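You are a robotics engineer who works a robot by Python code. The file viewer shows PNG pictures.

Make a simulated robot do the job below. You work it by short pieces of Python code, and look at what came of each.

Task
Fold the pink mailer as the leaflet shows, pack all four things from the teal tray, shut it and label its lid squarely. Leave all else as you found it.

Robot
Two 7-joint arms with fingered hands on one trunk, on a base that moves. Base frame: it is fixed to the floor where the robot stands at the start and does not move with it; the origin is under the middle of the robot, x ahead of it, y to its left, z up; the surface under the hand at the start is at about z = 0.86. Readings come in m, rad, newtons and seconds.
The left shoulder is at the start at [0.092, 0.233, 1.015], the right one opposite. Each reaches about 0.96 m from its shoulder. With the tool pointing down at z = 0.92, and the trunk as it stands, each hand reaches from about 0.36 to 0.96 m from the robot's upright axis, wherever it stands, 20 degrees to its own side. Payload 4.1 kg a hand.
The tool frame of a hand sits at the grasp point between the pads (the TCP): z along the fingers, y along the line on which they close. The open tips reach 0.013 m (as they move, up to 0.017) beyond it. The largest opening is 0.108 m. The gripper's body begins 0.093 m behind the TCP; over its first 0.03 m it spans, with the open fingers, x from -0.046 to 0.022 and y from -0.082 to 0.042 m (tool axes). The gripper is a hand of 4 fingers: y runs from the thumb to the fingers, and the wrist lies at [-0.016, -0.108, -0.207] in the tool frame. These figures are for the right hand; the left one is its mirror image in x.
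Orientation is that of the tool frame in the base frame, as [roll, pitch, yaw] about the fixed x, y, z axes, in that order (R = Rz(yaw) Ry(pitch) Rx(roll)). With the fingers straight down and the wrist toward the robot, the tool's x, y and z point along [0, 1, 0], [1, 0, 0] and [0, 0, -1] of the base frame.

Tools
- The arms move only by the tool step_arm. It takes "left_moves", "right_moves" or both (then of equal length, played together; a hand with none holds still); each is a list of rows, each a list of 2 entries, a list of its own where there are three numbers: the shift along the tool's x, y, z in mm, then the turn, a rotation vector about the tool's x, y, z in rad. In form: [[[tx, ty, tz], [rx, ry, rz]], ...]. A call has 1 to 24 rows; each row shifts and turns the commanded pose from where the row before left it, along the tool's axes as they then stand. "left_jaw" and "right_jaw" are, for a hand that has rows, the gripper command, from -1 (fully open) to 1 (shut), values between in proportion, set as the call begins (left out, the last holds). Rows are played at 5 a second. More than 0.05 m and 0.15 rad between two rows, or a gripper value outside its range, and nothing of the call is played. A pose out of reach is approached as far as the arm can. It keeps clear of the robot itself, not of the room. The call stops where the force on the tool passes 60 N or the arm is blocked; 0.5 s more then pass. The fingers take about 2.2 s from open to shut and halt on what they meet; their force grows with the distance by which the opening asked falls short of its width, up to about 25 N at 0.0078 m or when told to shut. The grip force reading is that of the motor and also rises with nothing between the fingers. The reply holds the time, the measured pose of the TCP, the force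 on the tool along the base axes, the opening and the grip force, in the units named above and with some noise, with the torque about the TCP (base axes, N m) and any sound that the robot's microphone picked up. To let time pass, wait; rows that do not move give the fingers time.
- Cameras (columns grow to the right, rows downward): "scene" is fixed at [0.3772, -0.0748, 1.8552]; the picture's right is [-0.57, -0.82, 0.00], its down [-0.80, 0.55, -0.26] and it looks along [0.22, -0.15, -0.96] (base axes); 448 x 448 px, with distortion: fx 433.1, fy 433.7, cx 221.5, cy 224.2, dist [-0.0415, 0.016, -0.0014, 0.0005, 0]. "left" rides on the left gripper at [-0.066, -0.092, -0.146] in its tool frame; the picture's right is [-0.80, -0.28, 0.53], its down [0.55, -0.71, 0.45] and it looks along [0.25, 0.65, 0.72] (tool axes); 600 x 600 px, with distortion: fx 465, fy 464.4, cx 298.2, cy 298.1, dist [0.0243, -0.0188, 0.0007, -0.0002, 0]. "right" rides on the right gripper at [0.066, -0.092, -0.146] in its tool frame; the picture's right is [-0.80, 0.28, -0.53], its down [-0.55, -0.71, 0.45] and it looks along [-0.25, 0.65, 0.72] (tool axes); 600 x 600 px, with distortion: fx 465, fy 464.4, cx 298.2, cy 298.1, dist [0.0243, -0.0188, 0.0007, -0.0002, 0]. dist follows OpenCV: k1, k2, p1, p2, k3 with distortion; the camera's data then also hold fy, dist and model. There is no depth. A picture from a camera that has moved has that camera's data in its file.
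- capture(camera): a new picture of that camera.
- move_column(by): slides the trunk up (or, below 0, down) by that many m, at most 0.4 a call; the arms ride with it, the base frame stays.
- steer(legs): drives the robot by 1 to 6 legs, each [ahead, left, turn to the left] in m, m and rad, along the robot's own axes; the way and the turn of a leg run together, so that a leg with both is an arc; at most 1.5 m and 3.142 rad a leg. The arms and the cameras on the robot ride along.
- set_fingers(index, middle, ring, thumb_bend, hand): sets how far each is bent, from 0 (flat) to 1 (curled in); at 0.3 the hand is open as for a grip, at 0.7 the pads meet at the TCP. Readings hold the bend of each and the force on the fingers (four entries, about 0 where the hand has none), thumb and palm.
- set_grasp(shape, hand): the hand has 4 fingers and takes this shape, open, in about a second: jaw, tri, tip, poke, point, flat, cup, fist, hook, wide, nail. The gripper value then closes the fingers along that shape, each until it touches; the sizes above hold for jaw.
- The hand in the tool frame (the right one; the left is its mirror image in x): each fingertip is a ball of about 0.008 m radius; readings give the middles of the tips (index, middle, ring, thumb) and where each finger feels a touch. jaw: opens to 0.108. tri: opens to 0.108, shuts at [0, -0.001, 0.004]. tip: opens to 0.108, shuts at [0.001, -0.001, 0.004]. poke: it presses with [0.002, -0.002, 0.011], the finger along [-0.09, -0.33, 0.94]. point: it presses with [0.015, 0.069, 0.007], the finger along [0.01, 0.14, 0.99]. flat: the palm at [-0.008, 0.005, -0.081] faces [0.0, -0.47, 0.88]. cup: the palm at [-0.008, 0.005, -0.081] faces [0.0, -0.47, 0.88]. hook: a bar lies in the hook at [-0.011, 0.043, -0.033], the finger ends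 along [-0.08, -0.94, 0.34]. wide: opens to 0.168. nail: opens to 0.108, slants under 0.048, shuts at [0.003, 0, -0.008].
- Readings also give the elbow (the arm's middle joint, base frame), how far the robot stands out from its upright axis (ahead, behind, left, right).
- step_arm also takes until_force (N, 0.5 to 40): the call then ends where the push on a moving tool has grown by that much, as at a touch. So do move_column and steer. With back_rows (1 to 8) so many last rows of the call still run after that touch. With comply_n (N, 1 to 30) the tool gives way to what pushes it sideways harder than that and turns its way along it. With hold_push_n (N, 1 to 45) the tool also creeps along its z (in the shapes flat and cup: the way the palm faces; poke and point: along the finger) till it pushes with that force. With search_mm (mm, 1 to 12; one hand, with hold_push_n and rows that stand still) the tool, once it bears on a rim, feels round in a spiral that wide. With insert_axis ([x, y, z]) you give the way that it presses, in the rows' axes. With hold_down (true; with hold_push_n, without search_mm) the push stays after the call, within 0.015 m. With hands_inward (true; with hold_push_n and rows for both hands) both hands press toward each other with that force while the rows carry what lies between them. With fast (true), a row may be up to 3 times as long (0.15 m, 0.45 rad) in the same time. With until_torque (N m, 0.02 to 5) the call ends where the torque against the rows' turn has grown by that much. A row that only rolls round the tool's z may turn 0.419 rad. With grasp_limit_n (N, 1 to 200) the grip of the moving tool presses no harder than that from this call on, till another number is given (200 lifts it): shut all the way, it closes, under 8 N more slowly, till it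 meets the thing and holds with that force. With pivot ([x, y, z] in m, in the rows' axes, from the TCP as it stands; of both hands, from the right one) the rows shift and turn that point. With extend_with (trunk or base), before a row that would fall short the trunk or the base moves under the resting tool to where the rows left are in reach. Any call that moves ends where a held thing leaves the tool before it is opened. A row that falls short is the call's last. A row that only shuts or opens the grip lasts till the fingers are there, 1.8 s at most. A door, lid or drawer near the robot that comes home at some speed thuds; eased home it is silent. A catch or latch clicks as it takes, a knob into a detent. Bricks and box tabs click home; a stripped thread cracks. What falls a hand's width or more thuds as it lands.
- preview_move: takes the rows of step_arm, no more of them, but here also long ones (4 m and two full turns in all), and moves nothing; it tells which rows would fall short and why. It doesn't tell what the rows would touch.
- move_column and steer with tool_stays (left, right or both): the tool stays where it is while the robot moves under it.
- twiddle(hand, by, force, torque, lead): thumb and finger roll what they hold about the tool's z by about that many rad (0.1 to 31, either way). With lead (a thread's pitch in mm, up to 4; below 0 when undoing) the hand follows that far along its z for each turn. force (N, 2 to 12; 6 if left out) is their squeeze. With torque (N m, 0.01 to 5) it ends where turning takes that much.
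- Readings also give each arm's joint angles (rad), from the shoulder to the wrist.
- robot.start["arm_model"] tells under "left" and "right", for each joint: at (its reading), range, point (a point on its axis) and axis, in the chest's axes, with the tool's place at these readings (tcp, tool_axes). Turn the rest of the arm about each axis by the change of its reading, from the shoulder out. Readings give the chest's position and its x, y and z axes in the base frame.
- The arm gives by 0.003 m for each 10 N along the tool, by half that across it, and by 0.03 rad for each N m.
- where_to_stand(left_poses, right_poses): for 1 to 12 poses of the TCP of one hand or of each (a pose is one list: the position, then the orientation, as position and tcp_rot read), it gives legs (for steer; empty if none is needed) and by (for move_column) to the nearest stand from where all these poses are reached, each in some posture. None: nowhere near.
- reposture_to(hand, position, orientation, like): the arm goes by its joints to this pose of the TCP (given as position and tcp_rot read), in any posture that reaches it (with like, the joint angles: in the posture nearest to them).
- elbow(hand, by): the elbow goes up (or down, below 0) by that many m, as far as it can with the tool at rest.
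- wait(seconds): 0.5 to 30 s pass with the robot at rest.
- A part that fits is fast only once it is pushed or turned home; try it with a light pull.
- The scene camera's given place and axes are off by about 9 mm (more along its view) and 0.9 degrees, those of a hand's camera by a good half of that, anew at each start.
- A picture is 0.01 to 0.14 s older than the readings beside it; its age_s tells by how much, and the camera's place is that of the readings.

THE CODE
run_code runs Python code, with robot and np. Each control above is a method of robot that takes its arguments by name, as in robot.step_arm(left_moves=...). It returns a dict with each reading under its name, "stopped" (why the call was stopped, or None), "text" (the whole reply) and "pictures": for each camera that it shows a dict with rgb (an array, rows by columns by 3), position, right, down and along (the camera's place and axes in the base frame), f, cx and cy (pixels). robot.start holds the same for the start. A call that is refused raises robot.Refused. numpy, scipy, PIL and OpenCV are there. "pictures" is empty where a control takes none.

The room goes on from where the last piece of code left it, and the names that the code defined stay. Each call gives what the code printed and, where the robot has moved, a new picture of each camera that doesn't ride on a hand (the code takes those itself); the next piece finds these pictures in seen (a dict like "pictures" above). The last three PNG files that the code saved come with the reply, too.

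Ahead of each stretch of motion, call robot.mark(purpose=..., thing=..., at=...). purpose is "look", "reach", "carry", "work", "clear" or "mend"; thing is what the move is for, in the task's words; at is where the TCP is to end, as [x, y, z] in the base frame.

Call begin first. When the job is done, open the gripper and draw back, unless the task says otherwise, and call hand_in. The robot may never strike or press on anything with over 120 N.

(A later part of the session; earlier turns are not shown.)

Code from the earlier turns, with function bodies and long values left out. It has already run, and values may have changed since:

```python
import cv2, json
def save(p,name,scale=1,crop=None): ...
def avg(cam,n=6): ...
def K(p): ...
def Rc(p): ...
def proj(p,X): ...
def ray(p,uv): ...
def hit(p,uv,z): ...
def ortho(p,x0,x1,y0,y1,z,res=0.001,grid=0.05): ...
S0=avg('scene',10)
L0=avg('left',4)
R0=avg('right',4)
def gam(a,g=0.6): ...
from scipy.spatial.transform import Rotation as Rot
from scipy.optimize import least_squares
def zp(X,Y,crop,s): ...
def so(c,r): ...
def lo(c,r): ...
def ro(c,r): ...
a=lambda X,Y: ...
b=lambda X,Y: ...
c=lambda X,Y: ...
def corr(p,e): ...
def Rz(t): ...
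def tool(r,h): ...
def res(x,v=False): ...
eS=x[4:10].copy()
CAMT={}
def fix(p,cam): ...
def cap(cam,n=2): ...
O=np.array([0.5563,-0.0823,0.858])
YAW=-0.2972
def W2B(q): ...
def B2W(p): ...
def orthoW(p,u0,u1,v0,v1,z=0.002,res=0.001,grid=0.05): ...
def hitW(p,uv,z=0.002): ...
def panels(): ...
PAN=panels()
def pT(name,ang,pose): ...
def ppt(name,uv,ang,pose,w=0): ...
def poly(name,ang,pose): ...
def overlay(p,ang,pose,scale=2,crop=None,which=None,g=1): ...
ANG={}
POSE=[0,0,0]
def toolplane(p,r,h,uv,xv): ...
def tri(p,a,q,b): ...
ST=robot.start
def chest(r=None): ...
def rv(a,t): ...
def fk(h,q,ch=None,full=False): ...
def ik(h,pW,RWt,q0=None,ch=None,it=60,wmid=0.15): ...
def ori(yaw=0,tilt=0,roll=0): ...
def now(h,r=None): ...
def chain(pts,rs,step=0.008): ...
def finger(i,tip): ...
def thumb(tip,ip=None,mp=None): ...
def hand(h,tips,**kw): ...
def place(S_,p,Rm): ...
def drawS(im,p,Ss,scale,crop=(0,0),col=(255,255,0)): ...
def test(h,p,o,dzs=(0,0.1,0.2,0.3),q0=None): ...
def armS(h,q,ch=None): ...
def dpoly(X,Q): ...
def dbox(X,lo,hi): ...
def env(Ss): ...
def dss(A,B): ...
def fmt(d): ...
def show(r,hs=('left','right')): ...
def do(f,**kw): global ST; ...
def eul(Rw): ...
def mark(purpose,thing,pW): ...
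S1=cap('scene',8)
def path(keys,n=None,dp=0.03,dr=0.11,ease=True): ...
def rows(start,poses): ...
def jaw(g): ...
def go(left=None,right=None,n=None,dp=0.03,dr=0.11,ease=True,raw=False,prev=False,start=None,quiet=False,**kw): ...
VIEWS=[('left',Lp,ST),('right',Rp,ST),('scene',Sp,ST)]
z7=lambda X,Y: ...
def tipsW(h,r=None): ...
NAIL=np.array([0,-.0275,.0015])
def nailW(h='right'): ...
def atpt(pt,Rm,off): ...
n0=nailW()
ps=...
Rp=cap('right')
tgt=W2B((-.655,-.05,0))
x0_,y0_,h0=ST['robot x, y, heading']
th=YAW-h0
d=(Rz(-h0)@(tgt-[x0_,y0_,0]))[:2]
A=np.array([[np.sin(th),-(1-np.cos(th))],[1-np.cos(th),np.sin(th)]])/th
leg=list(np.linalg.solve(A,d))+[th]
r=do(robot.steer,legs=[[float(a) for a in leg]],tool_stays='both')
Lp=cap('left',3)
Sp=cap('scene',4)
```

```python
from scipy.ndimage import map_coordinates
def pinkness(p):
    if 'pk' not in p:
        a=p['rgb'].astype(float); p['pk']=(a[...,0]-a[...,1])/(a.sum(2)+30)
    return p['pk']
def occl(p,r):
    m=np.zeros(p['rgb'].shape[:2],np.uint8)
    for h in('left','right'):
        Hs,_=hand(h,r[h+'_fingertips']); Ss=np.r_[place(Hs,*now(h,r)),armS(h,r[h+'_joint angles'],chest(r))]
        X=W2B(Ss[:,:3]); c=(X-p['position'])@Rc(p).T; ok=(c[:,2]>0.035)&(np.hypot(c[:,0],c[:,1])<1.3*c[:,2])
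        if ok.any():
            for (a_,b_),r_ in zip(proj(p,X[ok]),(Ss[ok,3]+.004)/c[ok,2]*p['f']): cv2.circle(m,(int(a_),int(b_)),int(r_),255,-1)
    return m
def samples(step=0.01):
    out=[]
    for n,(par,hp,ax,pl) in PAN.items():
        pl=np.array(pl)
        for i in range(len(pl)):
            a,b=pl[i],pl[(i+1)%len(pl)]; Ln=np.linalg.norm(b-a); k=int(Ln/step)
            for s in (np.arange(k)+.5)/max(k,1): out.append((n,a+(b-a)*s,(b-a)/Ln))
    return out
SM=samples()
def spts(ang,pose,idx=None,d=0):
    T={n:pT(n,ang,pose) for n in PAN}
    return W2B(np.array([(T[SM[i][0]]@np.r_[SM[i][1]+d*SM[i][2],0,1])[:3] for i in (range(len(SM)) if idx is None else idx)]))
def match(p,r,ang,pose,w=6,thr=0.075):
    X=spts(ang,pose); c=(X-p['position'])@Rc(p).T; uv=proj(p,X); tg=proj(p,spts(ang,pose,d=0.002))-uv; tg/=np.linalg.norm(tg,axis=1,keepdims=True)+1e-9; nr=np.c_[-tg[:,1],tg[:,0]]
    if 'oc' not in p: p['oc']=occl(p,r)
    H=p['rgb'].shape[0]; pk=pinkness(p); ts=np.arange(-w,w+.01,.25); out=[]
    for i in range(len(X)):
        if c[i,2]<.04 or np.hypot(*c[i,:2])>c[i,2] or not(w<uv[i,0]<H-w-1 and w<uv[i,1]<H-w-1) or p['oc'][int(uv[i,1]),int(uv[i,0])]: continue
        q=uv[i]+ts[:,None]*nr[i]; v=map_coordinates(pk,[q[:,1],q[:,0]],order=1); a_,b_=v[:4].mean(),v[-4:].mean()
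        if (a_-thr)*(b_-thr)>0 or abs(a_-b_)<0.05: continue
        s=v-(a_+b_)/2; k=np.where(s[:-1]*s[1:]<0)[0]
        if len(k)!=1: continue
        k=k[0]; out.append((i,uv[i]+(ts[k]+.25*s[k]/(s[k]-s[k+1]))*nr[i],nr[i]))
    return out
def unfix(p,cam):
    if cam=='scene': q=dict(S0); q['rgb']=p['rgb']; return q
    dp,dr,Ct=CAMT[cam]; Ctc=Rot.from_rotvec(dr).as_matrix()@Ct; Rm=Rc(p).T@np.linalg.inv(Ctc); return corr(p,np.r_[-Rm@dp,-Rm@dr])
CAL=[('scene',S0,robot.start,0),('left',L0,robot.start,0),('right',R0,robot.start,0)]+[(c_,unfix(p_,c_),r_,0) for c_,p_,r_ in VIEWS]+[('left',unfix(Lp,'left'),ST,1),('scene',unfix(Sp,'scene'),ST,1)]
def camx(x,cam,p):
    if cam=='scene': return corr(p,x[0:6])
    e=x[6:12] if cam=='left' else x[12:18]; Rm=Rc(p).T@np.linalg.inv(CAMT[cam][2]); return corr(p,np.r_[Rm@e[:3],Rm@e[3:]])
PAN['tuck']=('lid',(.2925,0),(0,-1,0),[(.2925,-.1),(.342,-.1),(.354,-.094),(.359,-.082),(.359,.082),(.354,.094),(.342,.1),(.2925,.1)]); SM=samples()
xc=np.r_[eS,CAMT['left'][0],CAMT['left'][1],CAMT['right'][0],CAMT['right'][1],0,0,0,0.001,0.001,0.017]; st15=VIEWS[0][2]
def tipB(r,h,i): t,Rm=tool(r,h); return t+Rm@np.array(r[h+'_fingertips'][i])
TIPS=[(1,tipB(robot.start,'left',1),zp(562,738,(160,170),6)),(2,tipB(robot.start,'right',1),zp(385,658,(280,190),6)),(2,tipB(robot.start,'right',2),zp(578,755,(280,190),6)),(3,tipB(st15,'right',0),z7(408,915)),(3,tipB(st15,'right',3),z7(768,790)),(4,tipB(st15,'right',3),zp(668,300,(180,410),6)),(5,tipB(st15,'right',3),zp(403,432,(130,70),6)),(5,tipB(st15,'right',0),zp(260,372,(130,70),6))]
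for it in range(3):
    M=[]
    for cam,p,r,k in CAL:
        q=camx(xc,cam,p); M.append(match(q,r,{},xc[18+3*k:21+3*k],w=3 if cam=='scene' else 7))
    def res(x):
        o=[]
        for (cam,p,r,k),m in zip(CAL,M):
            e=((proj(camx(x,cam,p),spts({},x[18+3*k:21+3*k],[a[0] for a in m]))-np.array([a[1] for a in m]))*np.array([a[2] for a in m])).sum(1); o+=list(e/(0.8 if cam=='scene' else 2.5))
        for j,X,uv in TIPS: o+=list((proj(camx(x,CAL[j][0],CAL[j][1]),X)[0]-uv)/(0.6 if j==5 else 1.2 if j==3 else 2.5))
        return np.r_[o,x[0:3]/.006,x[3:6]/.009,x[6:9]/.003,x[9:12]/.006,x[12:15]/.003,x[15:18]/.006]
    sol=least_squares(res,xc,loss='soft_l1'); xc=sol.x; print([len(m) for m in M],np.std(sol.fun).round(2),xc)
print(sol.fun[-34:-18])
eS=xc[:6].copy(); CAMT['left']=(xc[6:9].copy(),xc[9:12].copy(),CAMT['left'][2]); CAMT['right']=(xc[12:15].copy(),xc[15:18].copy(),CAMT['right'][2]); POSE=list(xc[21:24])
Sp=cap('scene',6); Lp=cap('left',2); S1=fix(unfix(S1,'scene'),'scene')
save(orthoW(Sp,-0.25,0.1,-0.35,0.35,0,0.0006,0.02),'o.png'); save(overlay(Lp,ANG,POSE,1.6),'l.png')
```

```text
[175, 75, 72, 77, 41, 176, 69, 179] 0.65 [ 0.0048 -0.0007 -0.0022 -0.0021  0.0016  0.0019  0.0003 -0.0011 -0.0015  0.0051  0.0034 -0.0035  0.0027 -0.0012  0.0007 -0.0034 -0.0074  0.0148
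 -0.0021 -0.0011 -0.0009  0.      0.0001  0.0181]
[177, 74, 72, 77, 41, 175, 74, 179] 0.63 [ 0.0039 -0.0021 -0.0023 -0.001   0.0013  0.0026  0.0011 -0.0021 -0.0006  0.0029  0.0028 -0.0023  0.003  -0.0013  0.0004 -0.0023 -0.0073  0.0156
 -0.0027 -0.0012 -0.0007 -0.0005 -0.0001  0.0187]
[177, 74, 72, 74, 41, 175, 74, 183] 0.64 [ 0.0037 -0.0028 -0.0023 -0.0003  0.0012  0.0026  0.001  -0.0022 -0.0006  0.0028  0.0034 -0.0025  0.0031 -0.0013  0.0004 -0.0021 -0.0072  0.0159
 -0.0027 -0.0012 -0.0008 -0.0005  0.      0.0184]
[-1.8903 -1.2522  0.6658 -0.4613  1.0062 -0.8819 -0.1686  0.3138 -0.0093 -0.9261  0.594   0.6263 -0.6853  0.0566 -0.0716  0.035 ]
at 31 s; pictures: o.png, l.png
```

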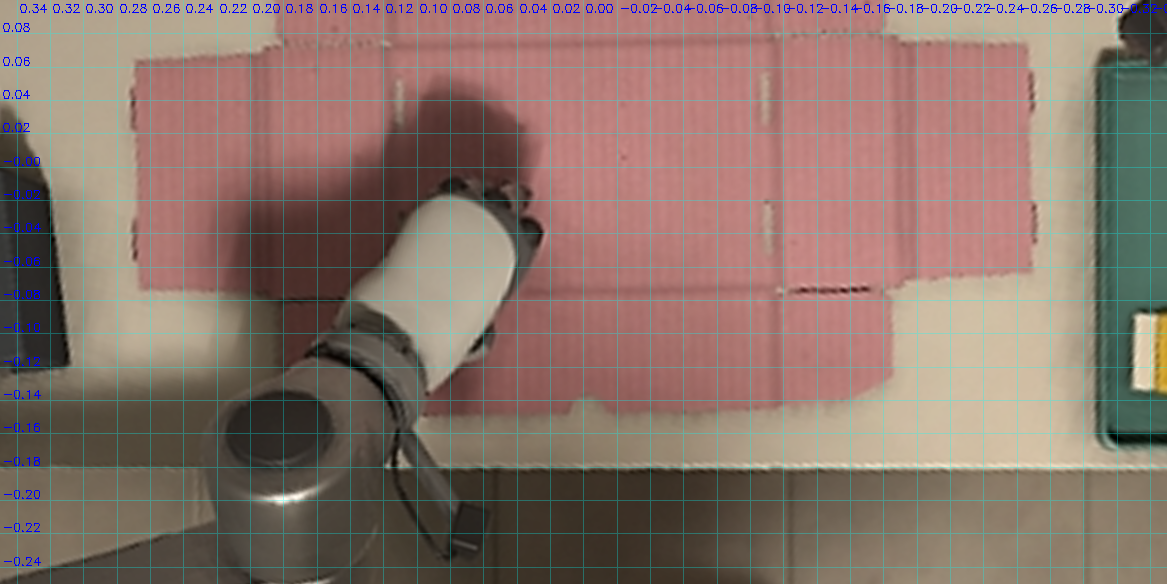

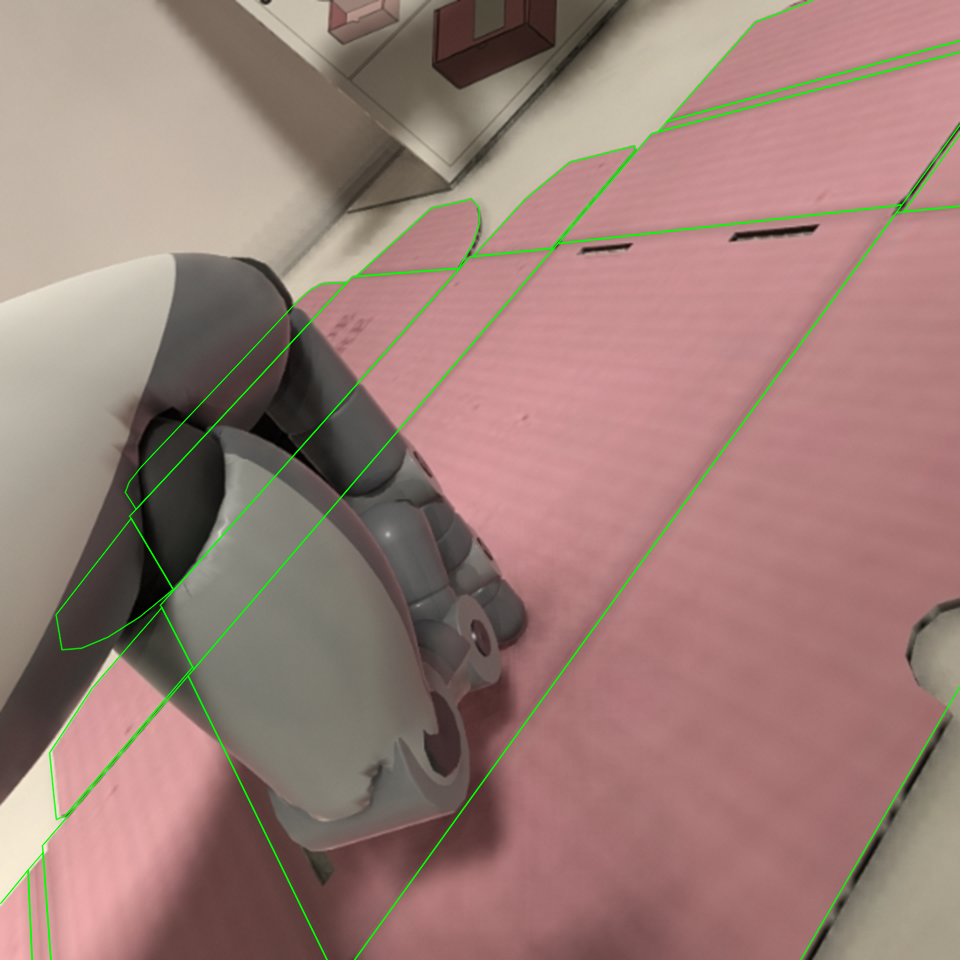

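```python
p,Rm=now('left'); t0=tipsW('left')[0]; print(t0)
du=-0.207-t0[0]; mark('work','pink mailer',p+[du,0,-.009])
ks=[(p+[-.01,0,.0018],Rm),(p+[-.06,0,.0018],Rm),(p+[-.125,0,.0018],Rm),(p+[du+.008,0,-.001],Rm),(p+[du,0,-.005],Rm)]
ps=path([(p,Rm)]+ks,16); print(np.array([a[0] for a in ps]))
print(robot.preview_move(left_moves=rows((p,Rm),ps))['text'])
r=go(left=ps,raw=True); print(tipsW('left')[0])
Lp=cap('left',2); Rp=cap('right',2); Sp=cap('scene',4)
save(Lp,'l.png',1.5); save(Rp,'r.png',1.5); save(Sp,'s.png',3.5,(60,140,350,440))
```

```text
[-0.0533  0.0381  0.01  ]
[[-0.0587  0.0403  0.0141]
 [-0.0659  0.0403  0.0146]
 [-0.0745  0.0403  0.0146]
 [-0.0841  0.0403  0.0146]
 [-0.0948  0.0403  0.0146]
 [-0.1061  0.0403  0.0146]
 [-0.118   0.0403  0.0146]
 [-0.1302  0.0403  0.0146]
 [-0.1423  0.0403  0.0146]
 [-0.1542  0.0403  0.0146]
 [-0.1656  0.0403  0.0146]
 [-0.1761  0.0403  0.0146]
 [-0.1858  0.0403  0.0141]
 [-0.1944  0.0403  0.0127]
 [-0.2012  0.0403  0.0108]
 [-0.2065  0.0403  0.0078]]
every row is in reach
left fingertips at the last pose, as now bent (base frame): [[0.37, 0.015, 0.859], [0.367, 0.036, 0.909], [0.376, 0.052, 0.918], [0.357, 0.024, 0.904]]
t 34.2 stopped: None
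left W [-207.2   41.     2. ] y [ 0.834 -0.486  0.261] z [ 0.226 -0.13  -0.965] F [ 1.   0.3 -0.3] gap 0.0 ff [0.0, 0.0, 0.0, 0.0, 0.0, 0.0] q [ 0.49  0.92 -1.41  2.34 -0.27 -1.06  1.3 ]
  > left joints allow a turn about the tool's z of: [4.014, -1.745]
[-0.2068  0.0383 -0.0004]
at 34 s; pictures: scene, l.png, r.png, s.png
```

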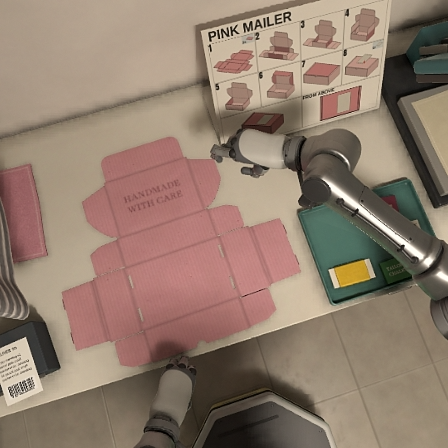

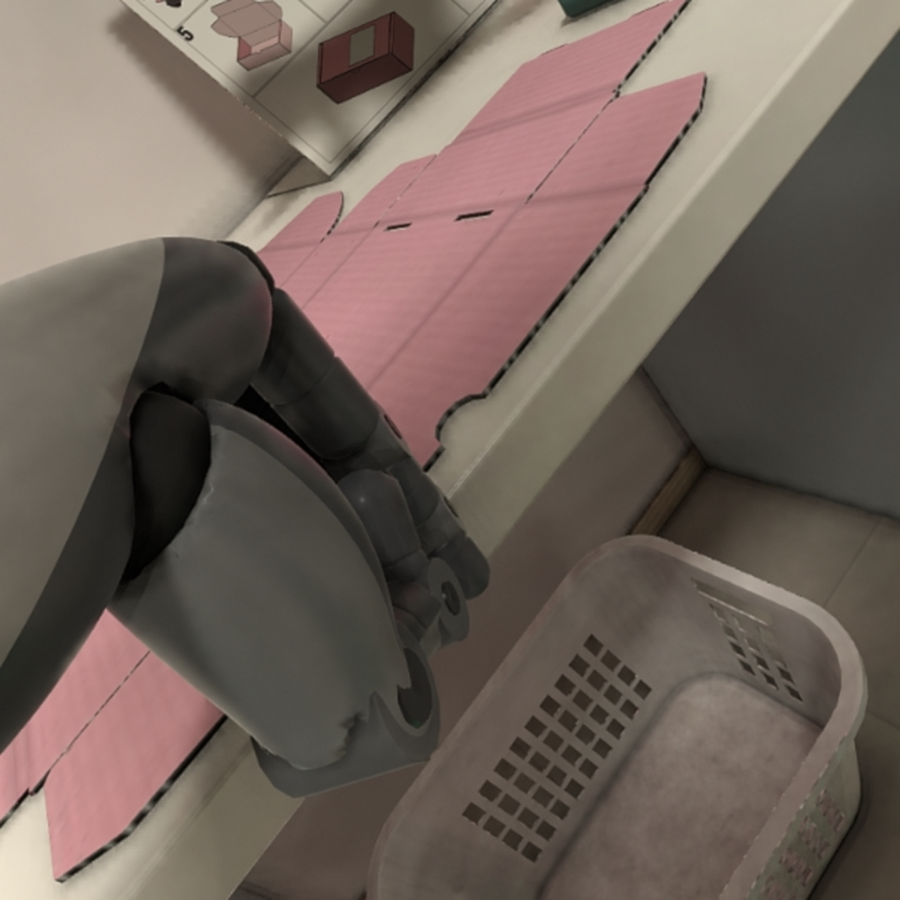

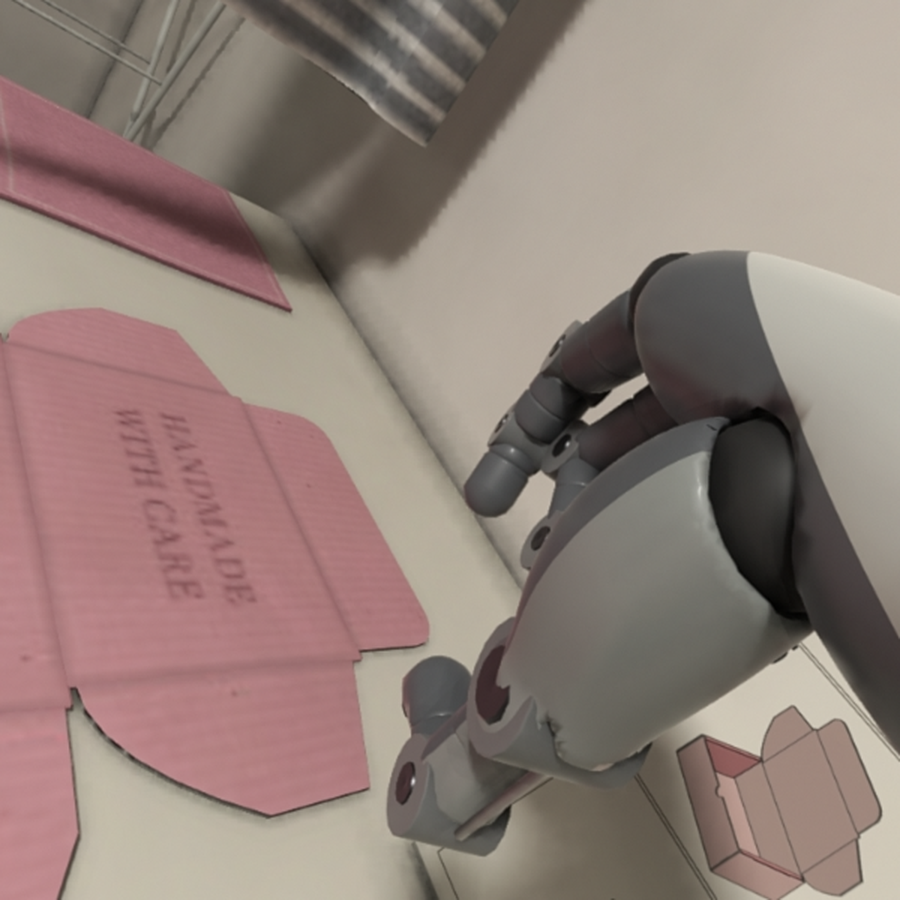

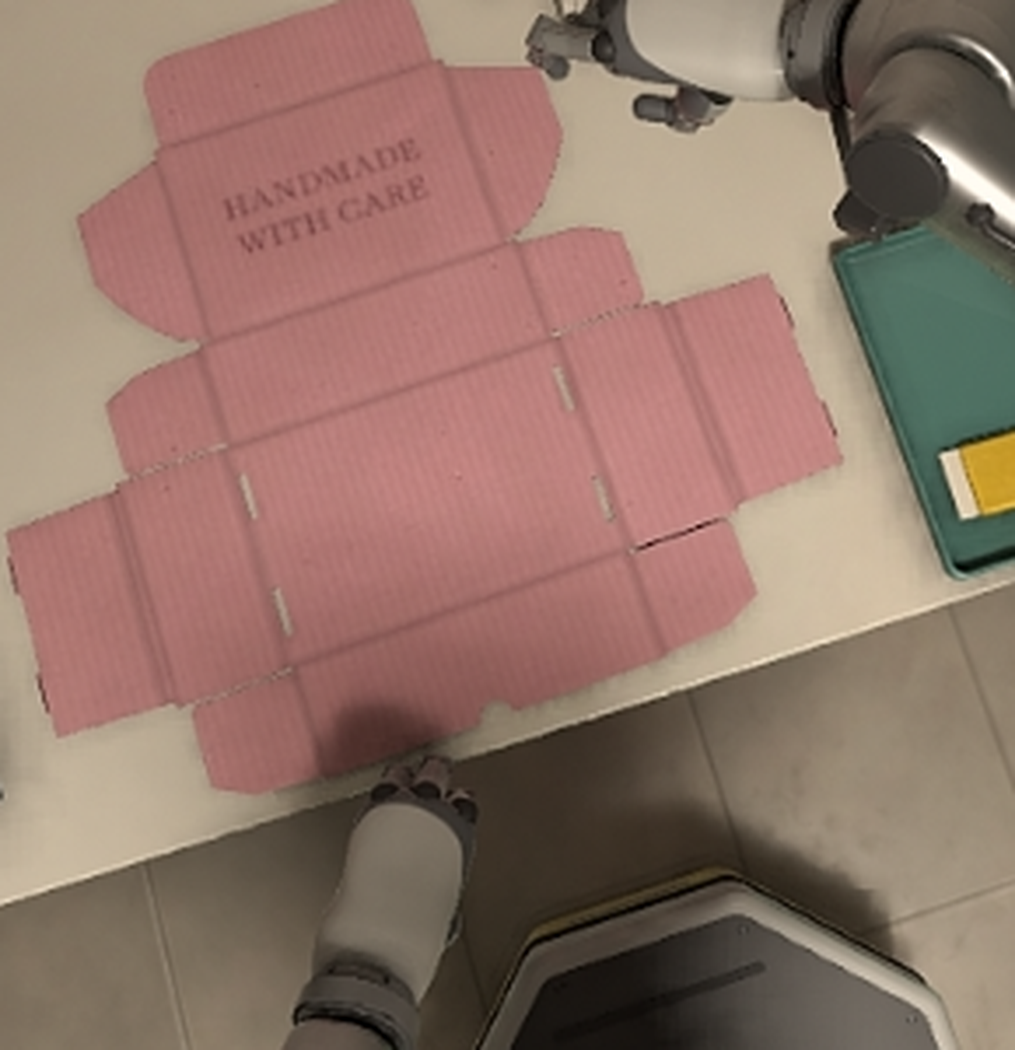

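```python
def fitstate(views,ang,pose,free,fpose=True,ws=(10,6,4),prior=15):
    ang=dict(ang); x0=np.r_[pose,[ang.get(n,0) for n in free]]; x=x0.copy()
    def un(x): a=dict(ang); a.update(zip(free,x[3:])); return a,x[:3]
    for w in ws:
        M=[match(p,r,*un(x),w=(w*0.5+1 if p['rgb'].shape[0]<500 else w*1.5)) for p,r in views]
        def res(x):
            o=[]
            for (p,r),m in zip(views,M):
                if m: o+=list(((proj(p,spts(*un(x),[a[0] for a in m]))-np.array([a[1] for a in m]))*np.array([a[2] for a in m])).sum(1)/(0.7 if p['rgb'].shape[0]<500 else 2.5))
            return np.r_[o,(x[3:]-x0[3:])/prior,(x[:3]-x0[:3])/(np.array([.02,.02,.1]) if fpose else 1e-5)]
        s=least_squares(res,x,loss='cauchy',x_scale=np.r_[.001,.001,.01,np.ones(len(free))]); x=s.x
    sd=np.sqrt(np.diag(np.linalg.pinv(s.jac.T@s.jac))); a,ps=un(x)
    print('n',[len(m) for m in M],'pose',(ps[:2]*1e3).round(1),np.degrees(ps[2]).round(2),{n:'%.1f±%.1f'%(a[n],sd[3+i]) for i,n in enumerate(free)}); return a,list(ps)
V=[(Sp,ST),(Lp,ST),(Rp,ST)]
a,POSE=fitstate(V,{},[-.018,0,0.05],[],ws=(14,10,6))
a,_=fitstate(V,{},POSE,['front','earFL','earFR','sideL','sideR','back','tuck','dustR','earBR'],ws=(6,4))
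save(overlay(Lp,{},POSE,1.6),'l2.png'); save(Lp,'l.png',4,(270,30,500,330)); save(overlay(Sp,{},POSE,4,(50,120,320,390)),'s.png')
```

```text
n [206, 96, 71] pose [-15.7   1.3] 1.99 {}
n [197, 90, 71] pose [-15.4   0.8] 2.08 {'front': '-1.2±0.4', 'earFL': '0.7±0.7', 'earFR': '-0.8±0.7', 'sideL': '0.8±0.7', 'sideR': '-0.5±0.2', 'back': '-0.2±0.2', 'tuck': '0.4±1.0', 'dustR': '-0.4±0.9', 'earBR': '-0.9±0.9'}
at 34 s; pictures: l2.png, l.png, s.png
```

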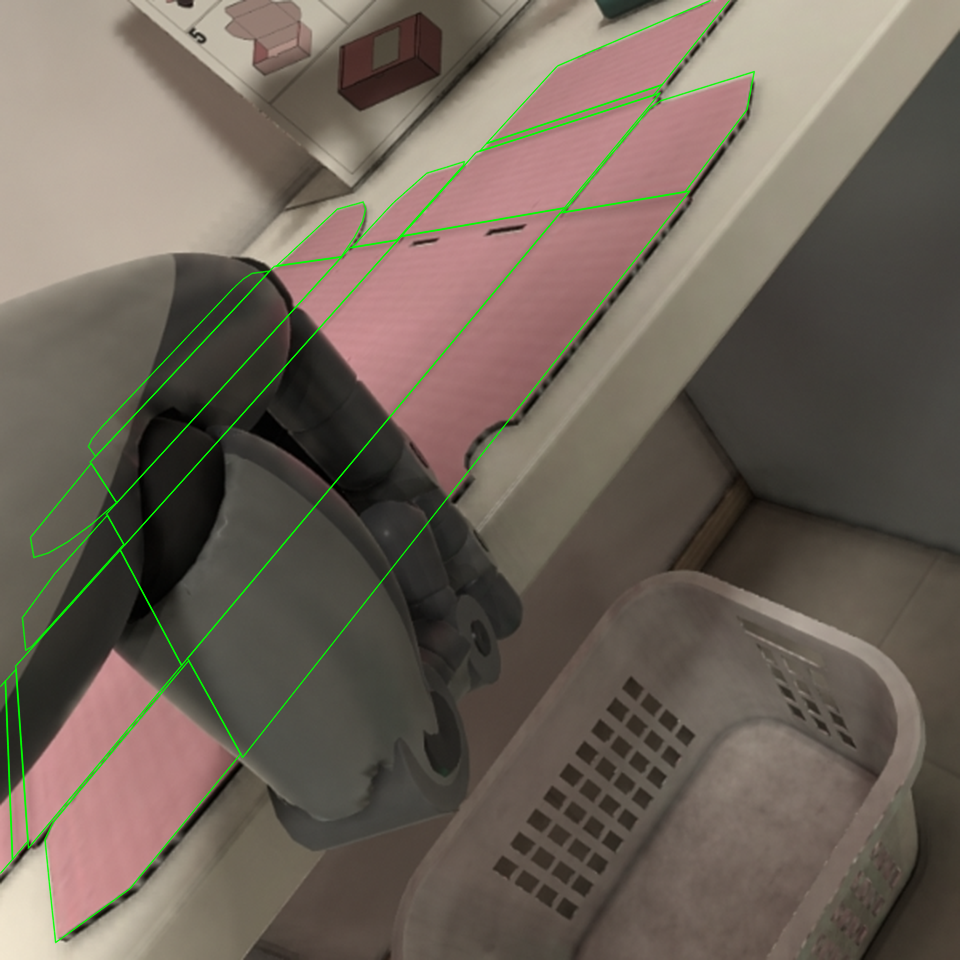

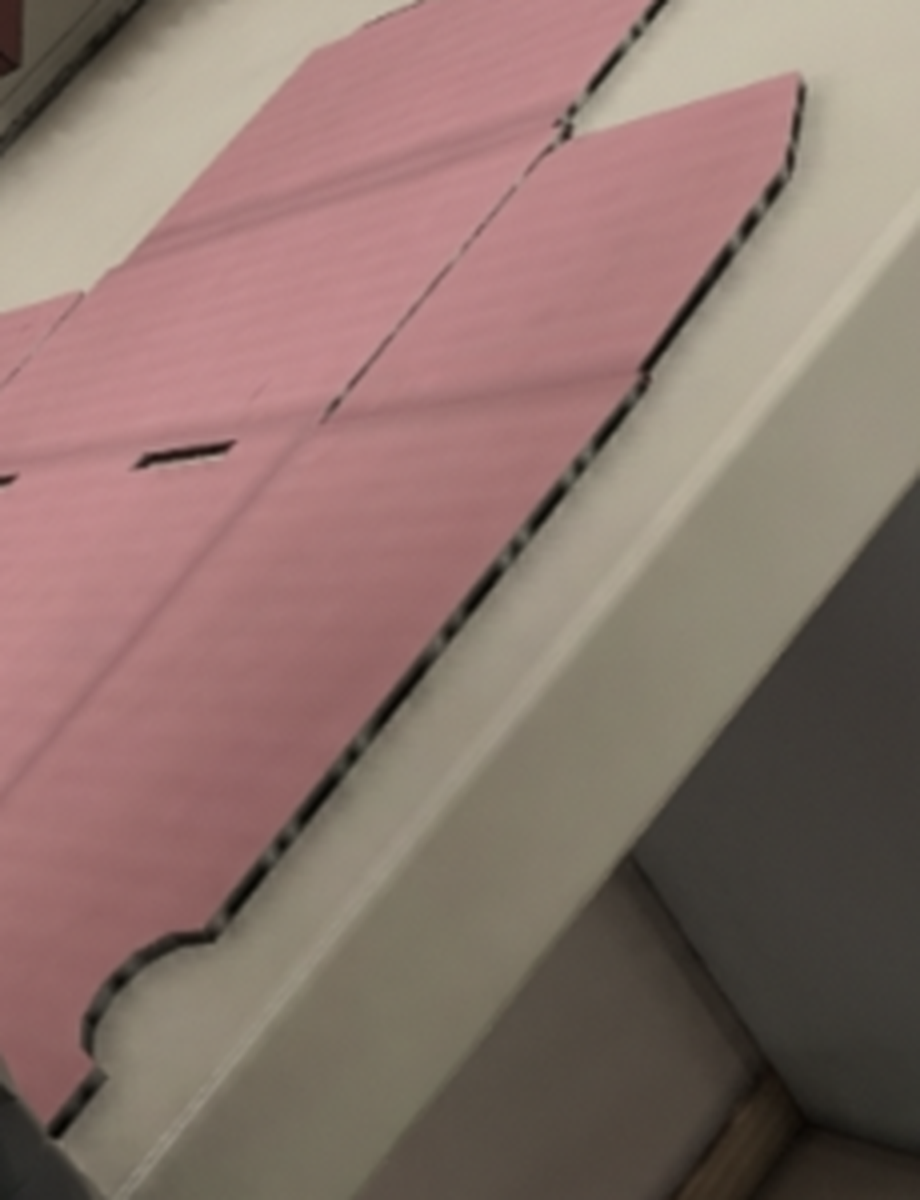

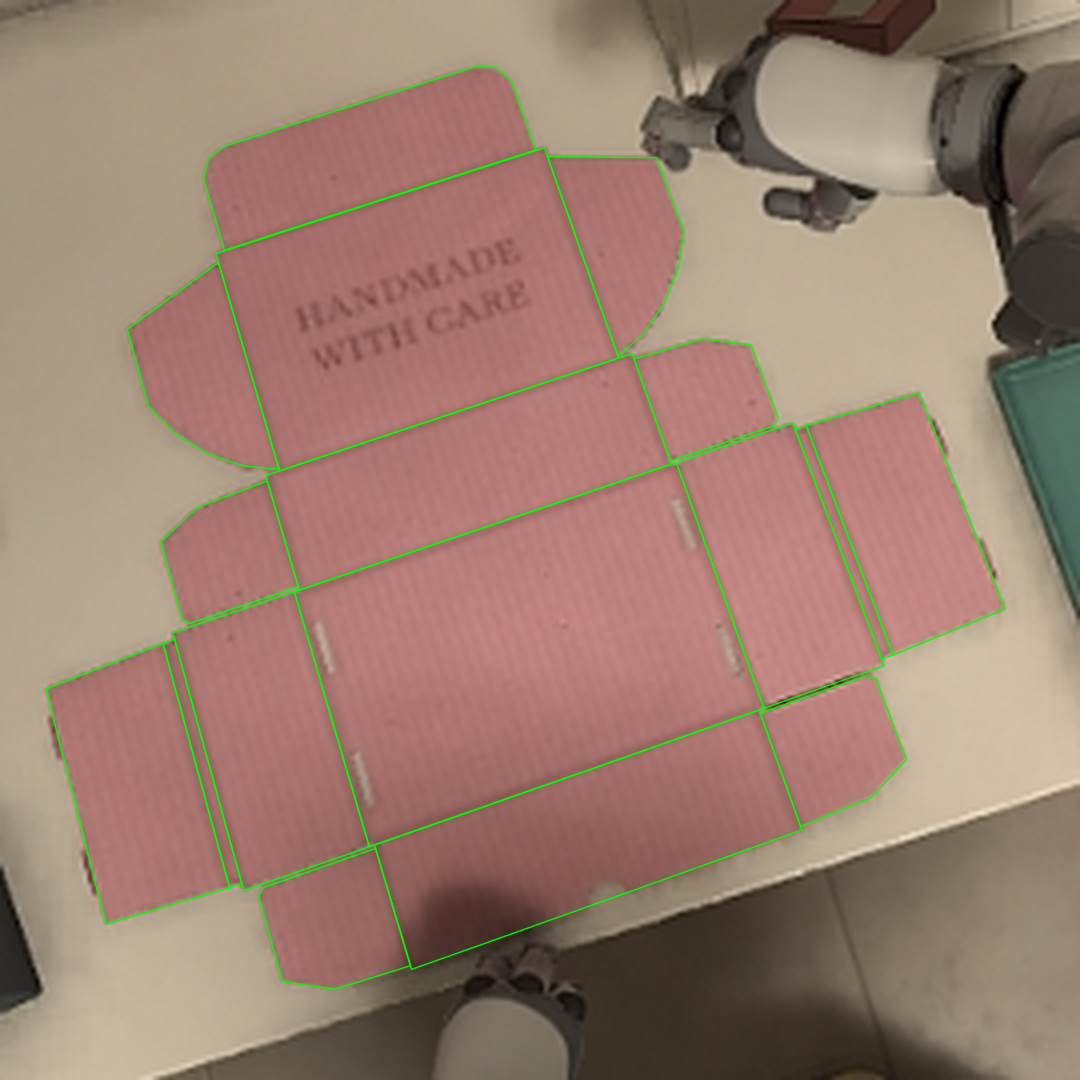

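```python
NAILI=np.array([0,.028,.002]); POKE=np.array([-.002,0.001,.003])
def panelD(Ss,ang,pose,names=None):
    return {n:(dpoly(Ss[:,:3],poly(n,ang,pose))-Ss[:,3]).min() for n in (names or PAN)}
def check(ps,ang=None,pose=None,tips=None,every=1,other=True,skip=()):
    "clearances along planned rows; ang may be a list per row"
    qs={h:ST[h+'_joint angles'] for h in('left','right')}; n=len(list(ps.values())[0]); Hs={h:hand(h,(tips or {}).get(h,ST[h+'_fingertips'])) for h in qs}
    for i in range(n):
        A={}; txt=''
        for h in qs:
            p,Rm=ps[h][i] if h in ps else now(h)
            if h in ps: qs[h],e,er,mg,_=ik(h,p,Rm,qs[h],it=14,wmid=0.06)
            Hh=place(Hs[h][0],p,Rm); Ar=armS(h,qs[h]); A[h]=np.r_[Hh,Ar]
            if h in ps or ang is not None:
                ev=env(A[h]); k=min(ev,key=ev.get); ev2={k_:v for k_,v in ev.items() if v<.05}
                txt+=' | %s %s'%(h[0].upper(),(p*1e3).round().astype(int))+(' e%.0f m%.2f '%(e*1e3,mg) if h in ps else ' ')+fmt(ev2)
                if ang is not None:
                    a_=ang[i] if isinstance(ang,list) else ang; tg=np.r_[Hs[h][1],[5]*len(Ar)]
                    for t_,nm in enumerate(['idx','mid','rng','thb','body','arm']):
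                        d=panelD(A[h][tg==t_],a_,pose,[n_ for n_ in PAN if n_ not in skip]); k=min(d,key=d.get)
                        if d[k]<.015: txt+=' [%s:%s %.0f]'%(nm,k,d[k]*1e3)
        if i%every==0 or i==n-1: print(i,txt,'| LR %.0f'%(dss(A['left'],A['right'])*1e3))
def bp(uv,z=0,pose=None):
    pose=POSE if pose is None else pose; return np.r_[pose[:2],0]+Rz(pose[2])@np.r_[uv,z]
RL=ori(8,12); RR=ori(35,-8)
eL_=bp((.0713+.013,.21)); eR_=bp((.0713+.013,-.21))
KL=[atpt((-.19,.055,.04),ori(-25,14),POKE),atpt((-.06,.15,.06),ori(-5,12),POKE),atpt(eL_+[-.01,-.003,.035],RL,POKE),atpt(eL_+[0,0,.015],RL,POKE)]
KR=[atpt(eR_+[.02,0,.06],ori(40,0),NAILI),atpt(eR_+[0,0,.008],RR,NAILI)]
ps=go(KL,KR,prev=True); check(ps,{},POSE)
```

```text
15 rows every row is in reach
left fingertips at the last pose, as now bent (base frame): [[0.678, 0.106, 0.875], [0.664, 0.12, 0.926], [0.662, 0.138, 0.935], [0.664, 0.104, 0.921]]
right fingertips at the last pose, as now bent (base frame): [[0.571, -0.302, 0.877], [0.548, -0.32, 0.926], [0.552, -0.336, 0.935], [0.515, -0.321, 0.888]]
0  | L [-203   46   18] e0 m0.15 table 19 | R [ 159 -173  145] e0 m1.09  | LR 355
1  | L [-196   52   36] e0 m0.11 table 29 | R [ 151 -180  141] e0 m1.11  | LR 347
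2  | L [-187   61   45] e0 m0.10 table 35 | R [ 142 -187  135] e0 m1.06  | LR 342
3  | L [-172   74   50] e0 m0.10 table 40 | R [ 132 -195  128] e0 m1.02  | LR 340
4  | L [-152   89   55] e0 m0.13 table 44 | R [ 122 -202  120] e0 m0.98  | LR 340
5  | L [-127  108   59] e0 m0.17 table 48 | R [ 112 -209  110] e0 m0.95  | LR 343
6  | L [-100  127   61] e0 m0.22  | R [ 102 -215   99] e0 m0.92  | LR 344
7  | L [-73 145  63] e0 m0.28  | R [  93 -220   88] e0 m0.91  | LR 341
8  | L [-47 161  62] e0 m0.35 cloth 47 | R [  84 -222   77] e0 m0.89  | LR 328
9  | L [-20 177  60] e0 m0.43 cloth 30 table 49 | R [  76 -224   65] e0 m0.89  | LR 317
10  | L [  6 192  55] e0 m0.52 cloth 17 table 44 | R [  70 -224   54] e0 m0.88  | LR 309
11  | L [ 27 203  48] e0 m0.59 cloth 9 table 38 | R [  64 -223   42] e0 m0.89 table 39 | LR 305
12  | L [ 43 210  42] e0 m0.66 cloth -0 table 31 | R [  60 -223   31] e0 m0.90 table 28 | LR 302
13  | L [ 53 214  33] e0 m0.71 cloth -7 table 22 | R [  56 -222   22] e0 m0.91 table 17 | LR 300
14  | L [ 59 216  18] e0 m0.76 cloth -5 table 7 [idx:innerL 10] | R [  53 -221   14] e0 m0.92 table 9 [idx:innerR 13] | LR 298
at 34 s; pictures: scene
```

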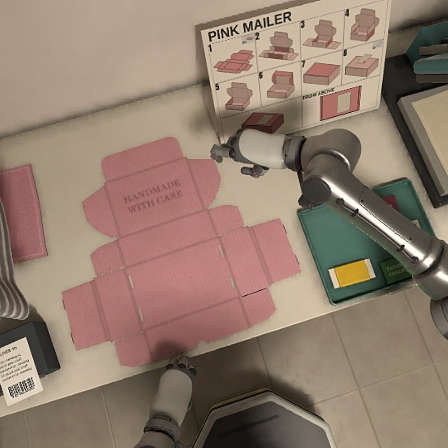

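```python
RL=ori(14,30); eL_=bp((.0713+.013,.207))
KL=[atpt((-.19,.055,.04),ori(-25,16),POKE),atpt((-.06,.15,.06),ori(0,24),POKE),atpt(eL_+[-.01,-.003,.035],RL,POKE),atpt(eL_+[0,0,.015],RL,POKE)]
ps={h:path([now(h)]+k,15) for h,k in(('left',KL),('right',KR))}; check(ps,{},POSE,every=2)
pull={'left':[(KL[-1][0]+[-.0135*k,0,-.007],RL) for k in range(1,11)],'right':[(KR[-1][0]+[-.0135*k,0,-.008],RR) for k in range(1,11)]}; check(pull,every=3)
```

```text
0  | L [-203   46   18] e0 m0.15 table 19 | R [ 159 -173  145] e0 m1.09  | LR 355
2  | L [-187   61   45] e0 m0.11 table 35 | R [ 142 -187  135] e0 m1.06  | LR 345
4  | L [-152   89   55] e0 m0.14 table 44 | R [ 122 -202  120] e0 m0.98  | LR 345
6  | L [-101  127   61] e0 m0.24  | R [ 102 -215   99] e0 m0.92  | LR 352
8  | L [-48 160  62] e0 m0.38  | R [  84 -222   77] e0 m0.89  | LR 329
10  | L [  5 189  54] e0 m0.55 cloth 33 table 44 | R [  70 -224   54] e0 m0.88  | LR 301
12  | L [ 42 207  41] e0 m0.71 cloth 33 table 31 | R [  60 -223   31] e0 m0.90 table 28 | LR 288
14  | L [ 59 212  17] e0 m0.82 cloth 48 table 7 [idx:innerL 10] | R [  53 -221   14] e0 m0.92 table 9 [idx:innerR 13] | LR 285
0  | L [ 45 212  10] e0 m0.79 table 0 | R [  40 -221    6] e0 m0.88 table 1 | LR 284
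3  | L [  5 212  10] e0 m0.67 table 0 | R [  -1 -221    6] e0 m0.72 table 1 | LR 284
6  | L [-36 212  10] e0 m0.57 table 0 | R [ -41 -221    6] e0 m0.58 table 1 | LR 284
9  | L [-76 212  10] e0 m0.48 table 0 | R [ -82 -221    6] e0 m0.45 table 1 | LR 284
at 34 s; pictures: none, as the robot has not moved
```

```python
mark('mend','pink mailer',KL[-1][0])
r=go(KL,KR,n=15); print(tipsW('left')[0],now('right')[0]+now('right')[1]@NAILI)
Lp=cap('left',2); Rp=cap('right',2)
save(overlay(Lp,{},POSE,1.4),'l.png'); save(overlay(Rp,{},POSE,1.4),'r.png')
```

```text
t 38.3 stopped: None
left W [ 58.4 213.4  18. ] y [0.839 0.214 0.5  ] z [ 0.485  0.12  -0.866] F [ 0.6  0.1 -0.5] gap 0.0 ff [0.0, 0.0, 0.1, 0.0, 0.0, 0.0] q [ 0.59  0.81 -1.09  1.71 -0.33 -1.15  1.68]
right W [  56.3 -224.    13.4] y [ 0.81   0.57  -0.138] z [-0.114 -0.078 -0.99 ] F [-0.  -0.6 -0.4] gap 0.0443 ff [0.1, 0.0, 0.0, 0.0, 0.0, 0.0] q [ 0.86  0.74 -0.94  1.6   0.96 -1.09  0.33]
  > left joints allow a turn about the tool's z of: [6.283, -2.967]
  > right joints allow a turn about the tool's z of: [2.618, -1.396]
[0.0611 0.2119 0.0161] [ 0.0787 -0.2082  0.0076]
at 38 s; pictures: scene, l.png, r.png
```

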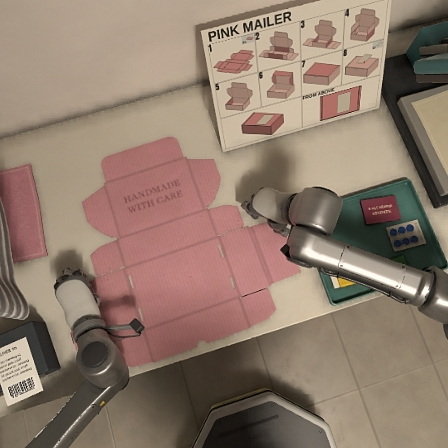

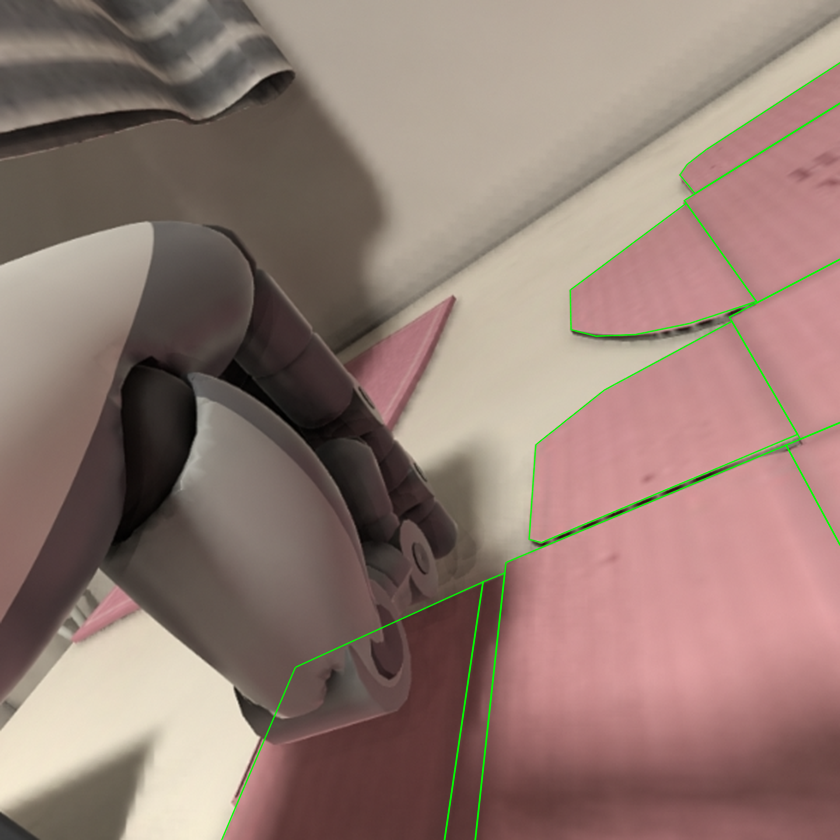

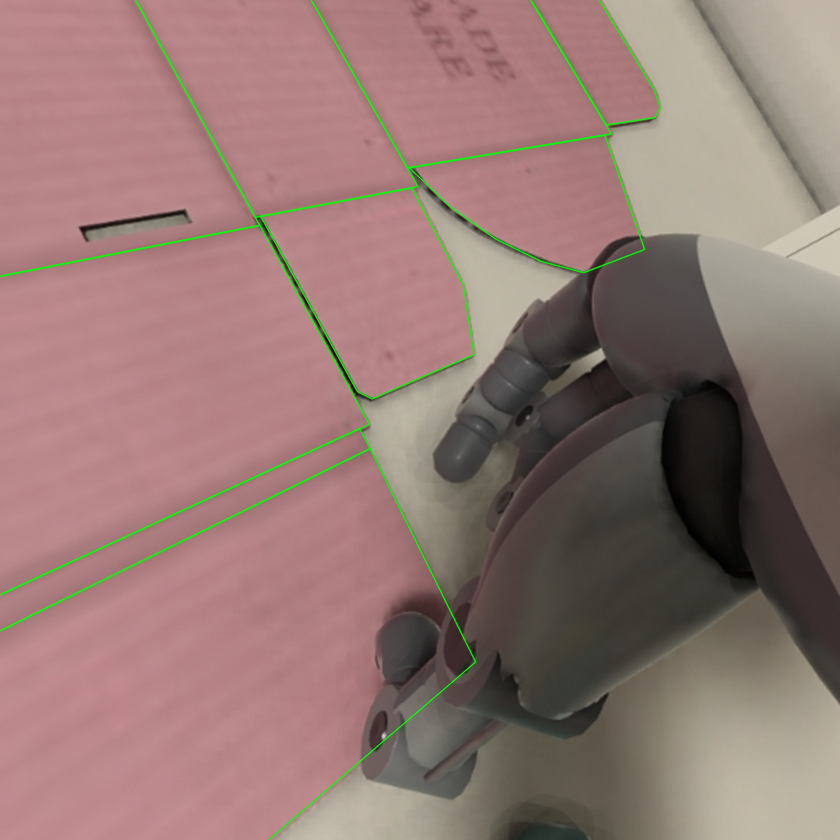

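```python
tl=tipsW('left')[0]; tr=now('right')[0]+now('right')[1]@NAILI
KL=[atpt((tl[0]-.002,tl[1],.0083),RL,POKE),atpt((tl[0]-.03,tl[1]-.001,.008),RL,POKE),atpt((-.0604,.208,.008),RL,POKE)]
KR=[atpt((tr[0]-.002,tr[1],.0003),RR,NAILI),atpt((tr[0]-.035,tr[1],0),RR,NAILI),atpt((-.064,-.21,0),RR,NAILI)]
pl=path([now('left'),KL[0]],2)+path(KL,14); pr=path([now('right'),KR[0]],2)+path(KR,14)
mark('mend','pink mailer',KL[-1][0])
r=go(pl[:2],pr[:2],raw=True,quiet=True)
r=go(pl[2:],pr[2:],raw=True,hold_push_n=2); print(tipsW('left')[0],now('right')[0]+now('right')[1]@NAILI)
Lp=cap('left',2); Rp=cap('right',2); Sp=cap('scene',3); V=[(Sp,ST),(Lp,ST),(Rp,ST)]
a,POSE=fitstate(V,{},[-.137,0,0],[],ws=(14,10,6))
save(overlay(Sp,{},POSE,3.5,(70,160,360,448)),'s.png')
```

```text
t 42.7 stopped: None
left W [-62.1 209.5   7.7] y [0.84  0.203 0.503] z [ 0.489  0.121 -0.864] F [3.1 0.1 6.2] gap 0.0 ff [6.2, 0.1, 0.0, 0.1, 0.0, 0.1] q [ 0.37  0.88 -1.1   2.01 -0.5  -1.3   1.69]
right W [ -86.5 -226.4    4.5] y [ 0.812  0.566 -0.14 ] z [-0.113 -0.083 -0.99 ] F [ 1.5 -0.4  2.3] gap 0.0443 ff [2.1, 0.1, 0.1, 0.0, 0.0, 0.0] q [ 0.61  0.88 -0.94  2.08  0.72 -1.19  0.59]
  > left joints allow a turn about the tool's z of: [6.283, -1.92]
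  > right joints allow a turn about the tool's z of: [1.222, -3.665]
[-0.0581  0.2085  0.0047] [-0.064  -0.2107 -0.0014]
n [146, 45, 27] pose [-137.8    1.5] -0.17 {}
at 43 s; pictures: scene, s.png
```

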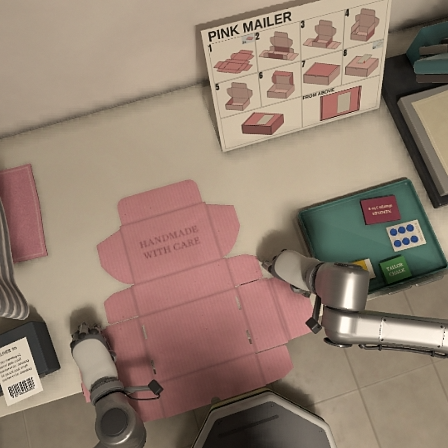

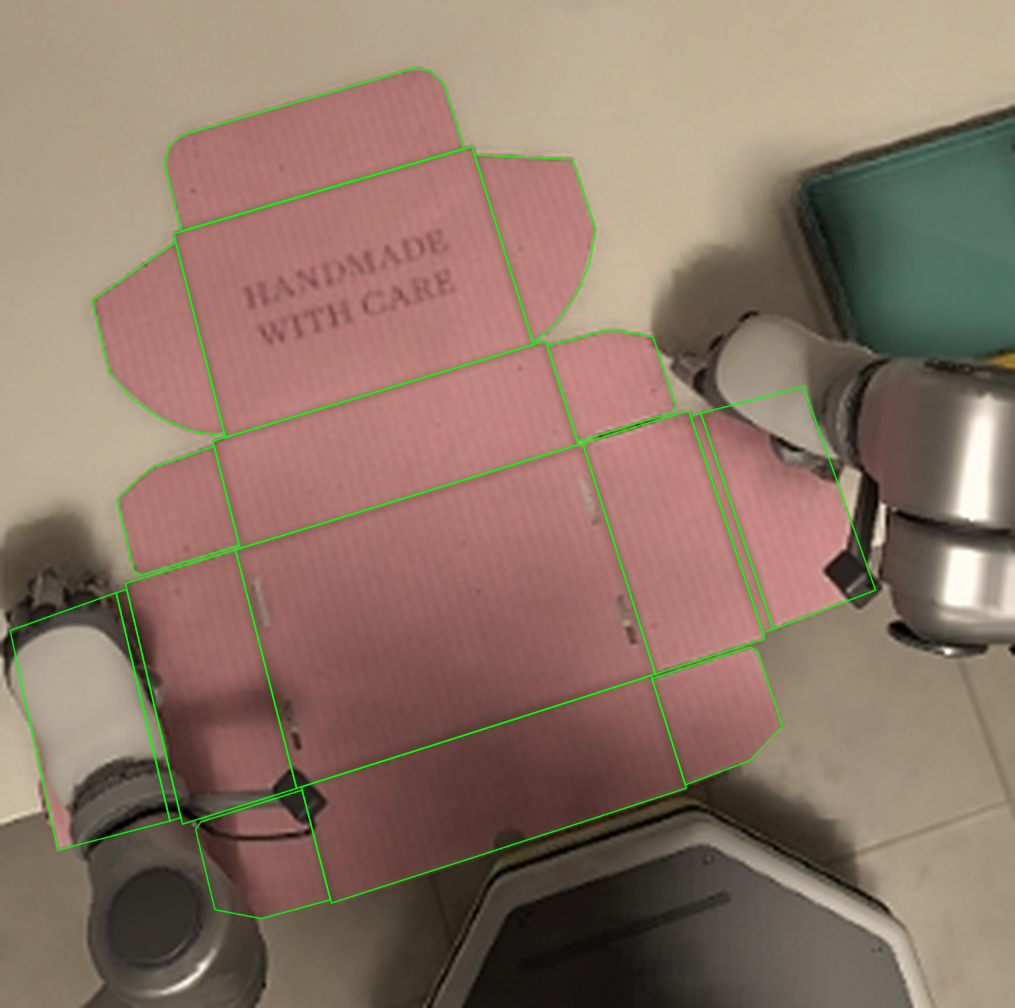

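```python
RL=ori(-55,24)
KL=[atpt((-.06,.2,.03),ori(10,29),POKE),atpt((-.15,.1,.05),ori(-30,26),POKE),atpt((-.203,.04,.018),RL,POKE)]
KR=[atpt((-.05,-.21,.035),ori(37,-3),NAILI),(np.array([.07,-.21,.10]),ori(48,15)),(np.array([.15,-.18,.11]),ori(55,25))]
ps=go(KL,KR,prev=True); check(ps,{},POSE,every=2)
mark('reach','pink mailer',KL[-1][0])
r=go(KL,KR)
p,Rm=now('left')
mark('work','pink mailer',p+[-.003,0,-.018])
r=go(left=[(p+[0,0,-.004*k],Rm) for k in(1,2,3,4)],raw=True,until_force=2); print(tipsW('left')[0])
Lp=cap('left',2); Rp=cap('right',2)
save(overlay(Lp,{},POSE,1.4),'l.png'); save(overlay(Rp,{},POSE,1.4),'r.png')
```

```text
14 rows every row is in reach
left fingertips at the last pose, as now bent (base frame): [[0.374, 0.014, 0.875], [0.377, 0.044, 0.922], [0.391, 0.056, 0.93], [0.362, 0.036, 0.918]]
right fingertips at the last pose, as now bent (base frame): [[0.665, -0.284, 0.989], [0.634, -0.321, 1.014], [0.639, -0.338, 1.021], [0.624, -0.317, 0.965]]
0  | L [-62 205  25] e0 m0.46 table 14 [idx:innerL 13] | R [ -83 -227   17] e0 m0.42 table 15 [idx:innerR 14] | LR 289
2  | L [-68 189  39] e0 m0.40 table 28 | R [ -67 -227   44] e0 m0.41 table 44 | LR 305
4  | L [-90 162  47] e0 m0.34 table 35 | R [ -33 -224   67] e0 m0.47  | LR 332
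6  | L [-125  129   51] e0 m0.27 table 40 | R [  16 -219   87] e0 m0.60  | LR 328
8  | L [-156   97   52] e0 m0.24 table 41 | R [  66 -211   99] e0 m0.76  | LR 336
10  | L [-179   71   41] e0 m0.26 table 30 | R [ 107 -199  106] e0 m0.92  | LR 345
12  | L [-196   50   26] e0 m0.29 table 20 [idx:base 13] | R [ 138 -185  110] e0 m1.09  | LR 345
13  | L [-203   43   20] e0 m0.31 table 20 [idx:base 7] | R [ 150 -180  110] e0 m1.12  | LR 347
t 46.7 stopped: None
left W [-202.2   42.5   16. ] y [ 0.527 -0.747  0.406] z [ 0.234 -0.331 -0.914] F [-0.3 -0.8  0.6] gap 0.0 ff [0.1, 0.0, 0.0, 0.1, 0.1, 0.0] q [ 0.54  1.1  -1.39  2.2  -0.36 -0.38  1.25]
right W [ 152.8 -179.   111.3] y [0.522 0.741 0.421] z [ 0.24   0.346 -0.907] F [ 0.2 -0.  -0.7] gap 0.0445 ff [0.0, 0.0, 0.1, 0.1, 0.1, 0.0] q [ 0.92  0.72 -0.76  1.37  1.54 -0.67 -0.49]
  > left joints allow a turn about the tool's z of: [5.061, -2.094]
  > right joints allow a turn about the tool's z of: [3.142, -0.873]
t 47.8 stopped: stopped in row 3 (left hand): the force on the tool changed by as much as was asked; the commanded pose now lies on the row's line, as far along as the tool got
left W [-203.3   42.    12.6] y [ 0.527 -0.747  0.406] z [ 0.234 -0.331 -0.914] F [-1.1 -0.4  2.1] gap 0.0 ff [1.1, 0.1, 0.1, 0.0, 0.0, 0.1] q [ 0.53  1.1  -1.39  2.19 -0.37 -0.38  1.25]
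  > left joints allow a turn about the tool's z of: [5.061, -2.094]
  > stopped in row 3 (left hand): the force on the tool changed by as much as was asked; the commanded pose now lies on the row's line, as far along as the tool got
[-0.2034  0.0381  0.01  ]
at 48 s; pictures: scene, l.png, r.png
```

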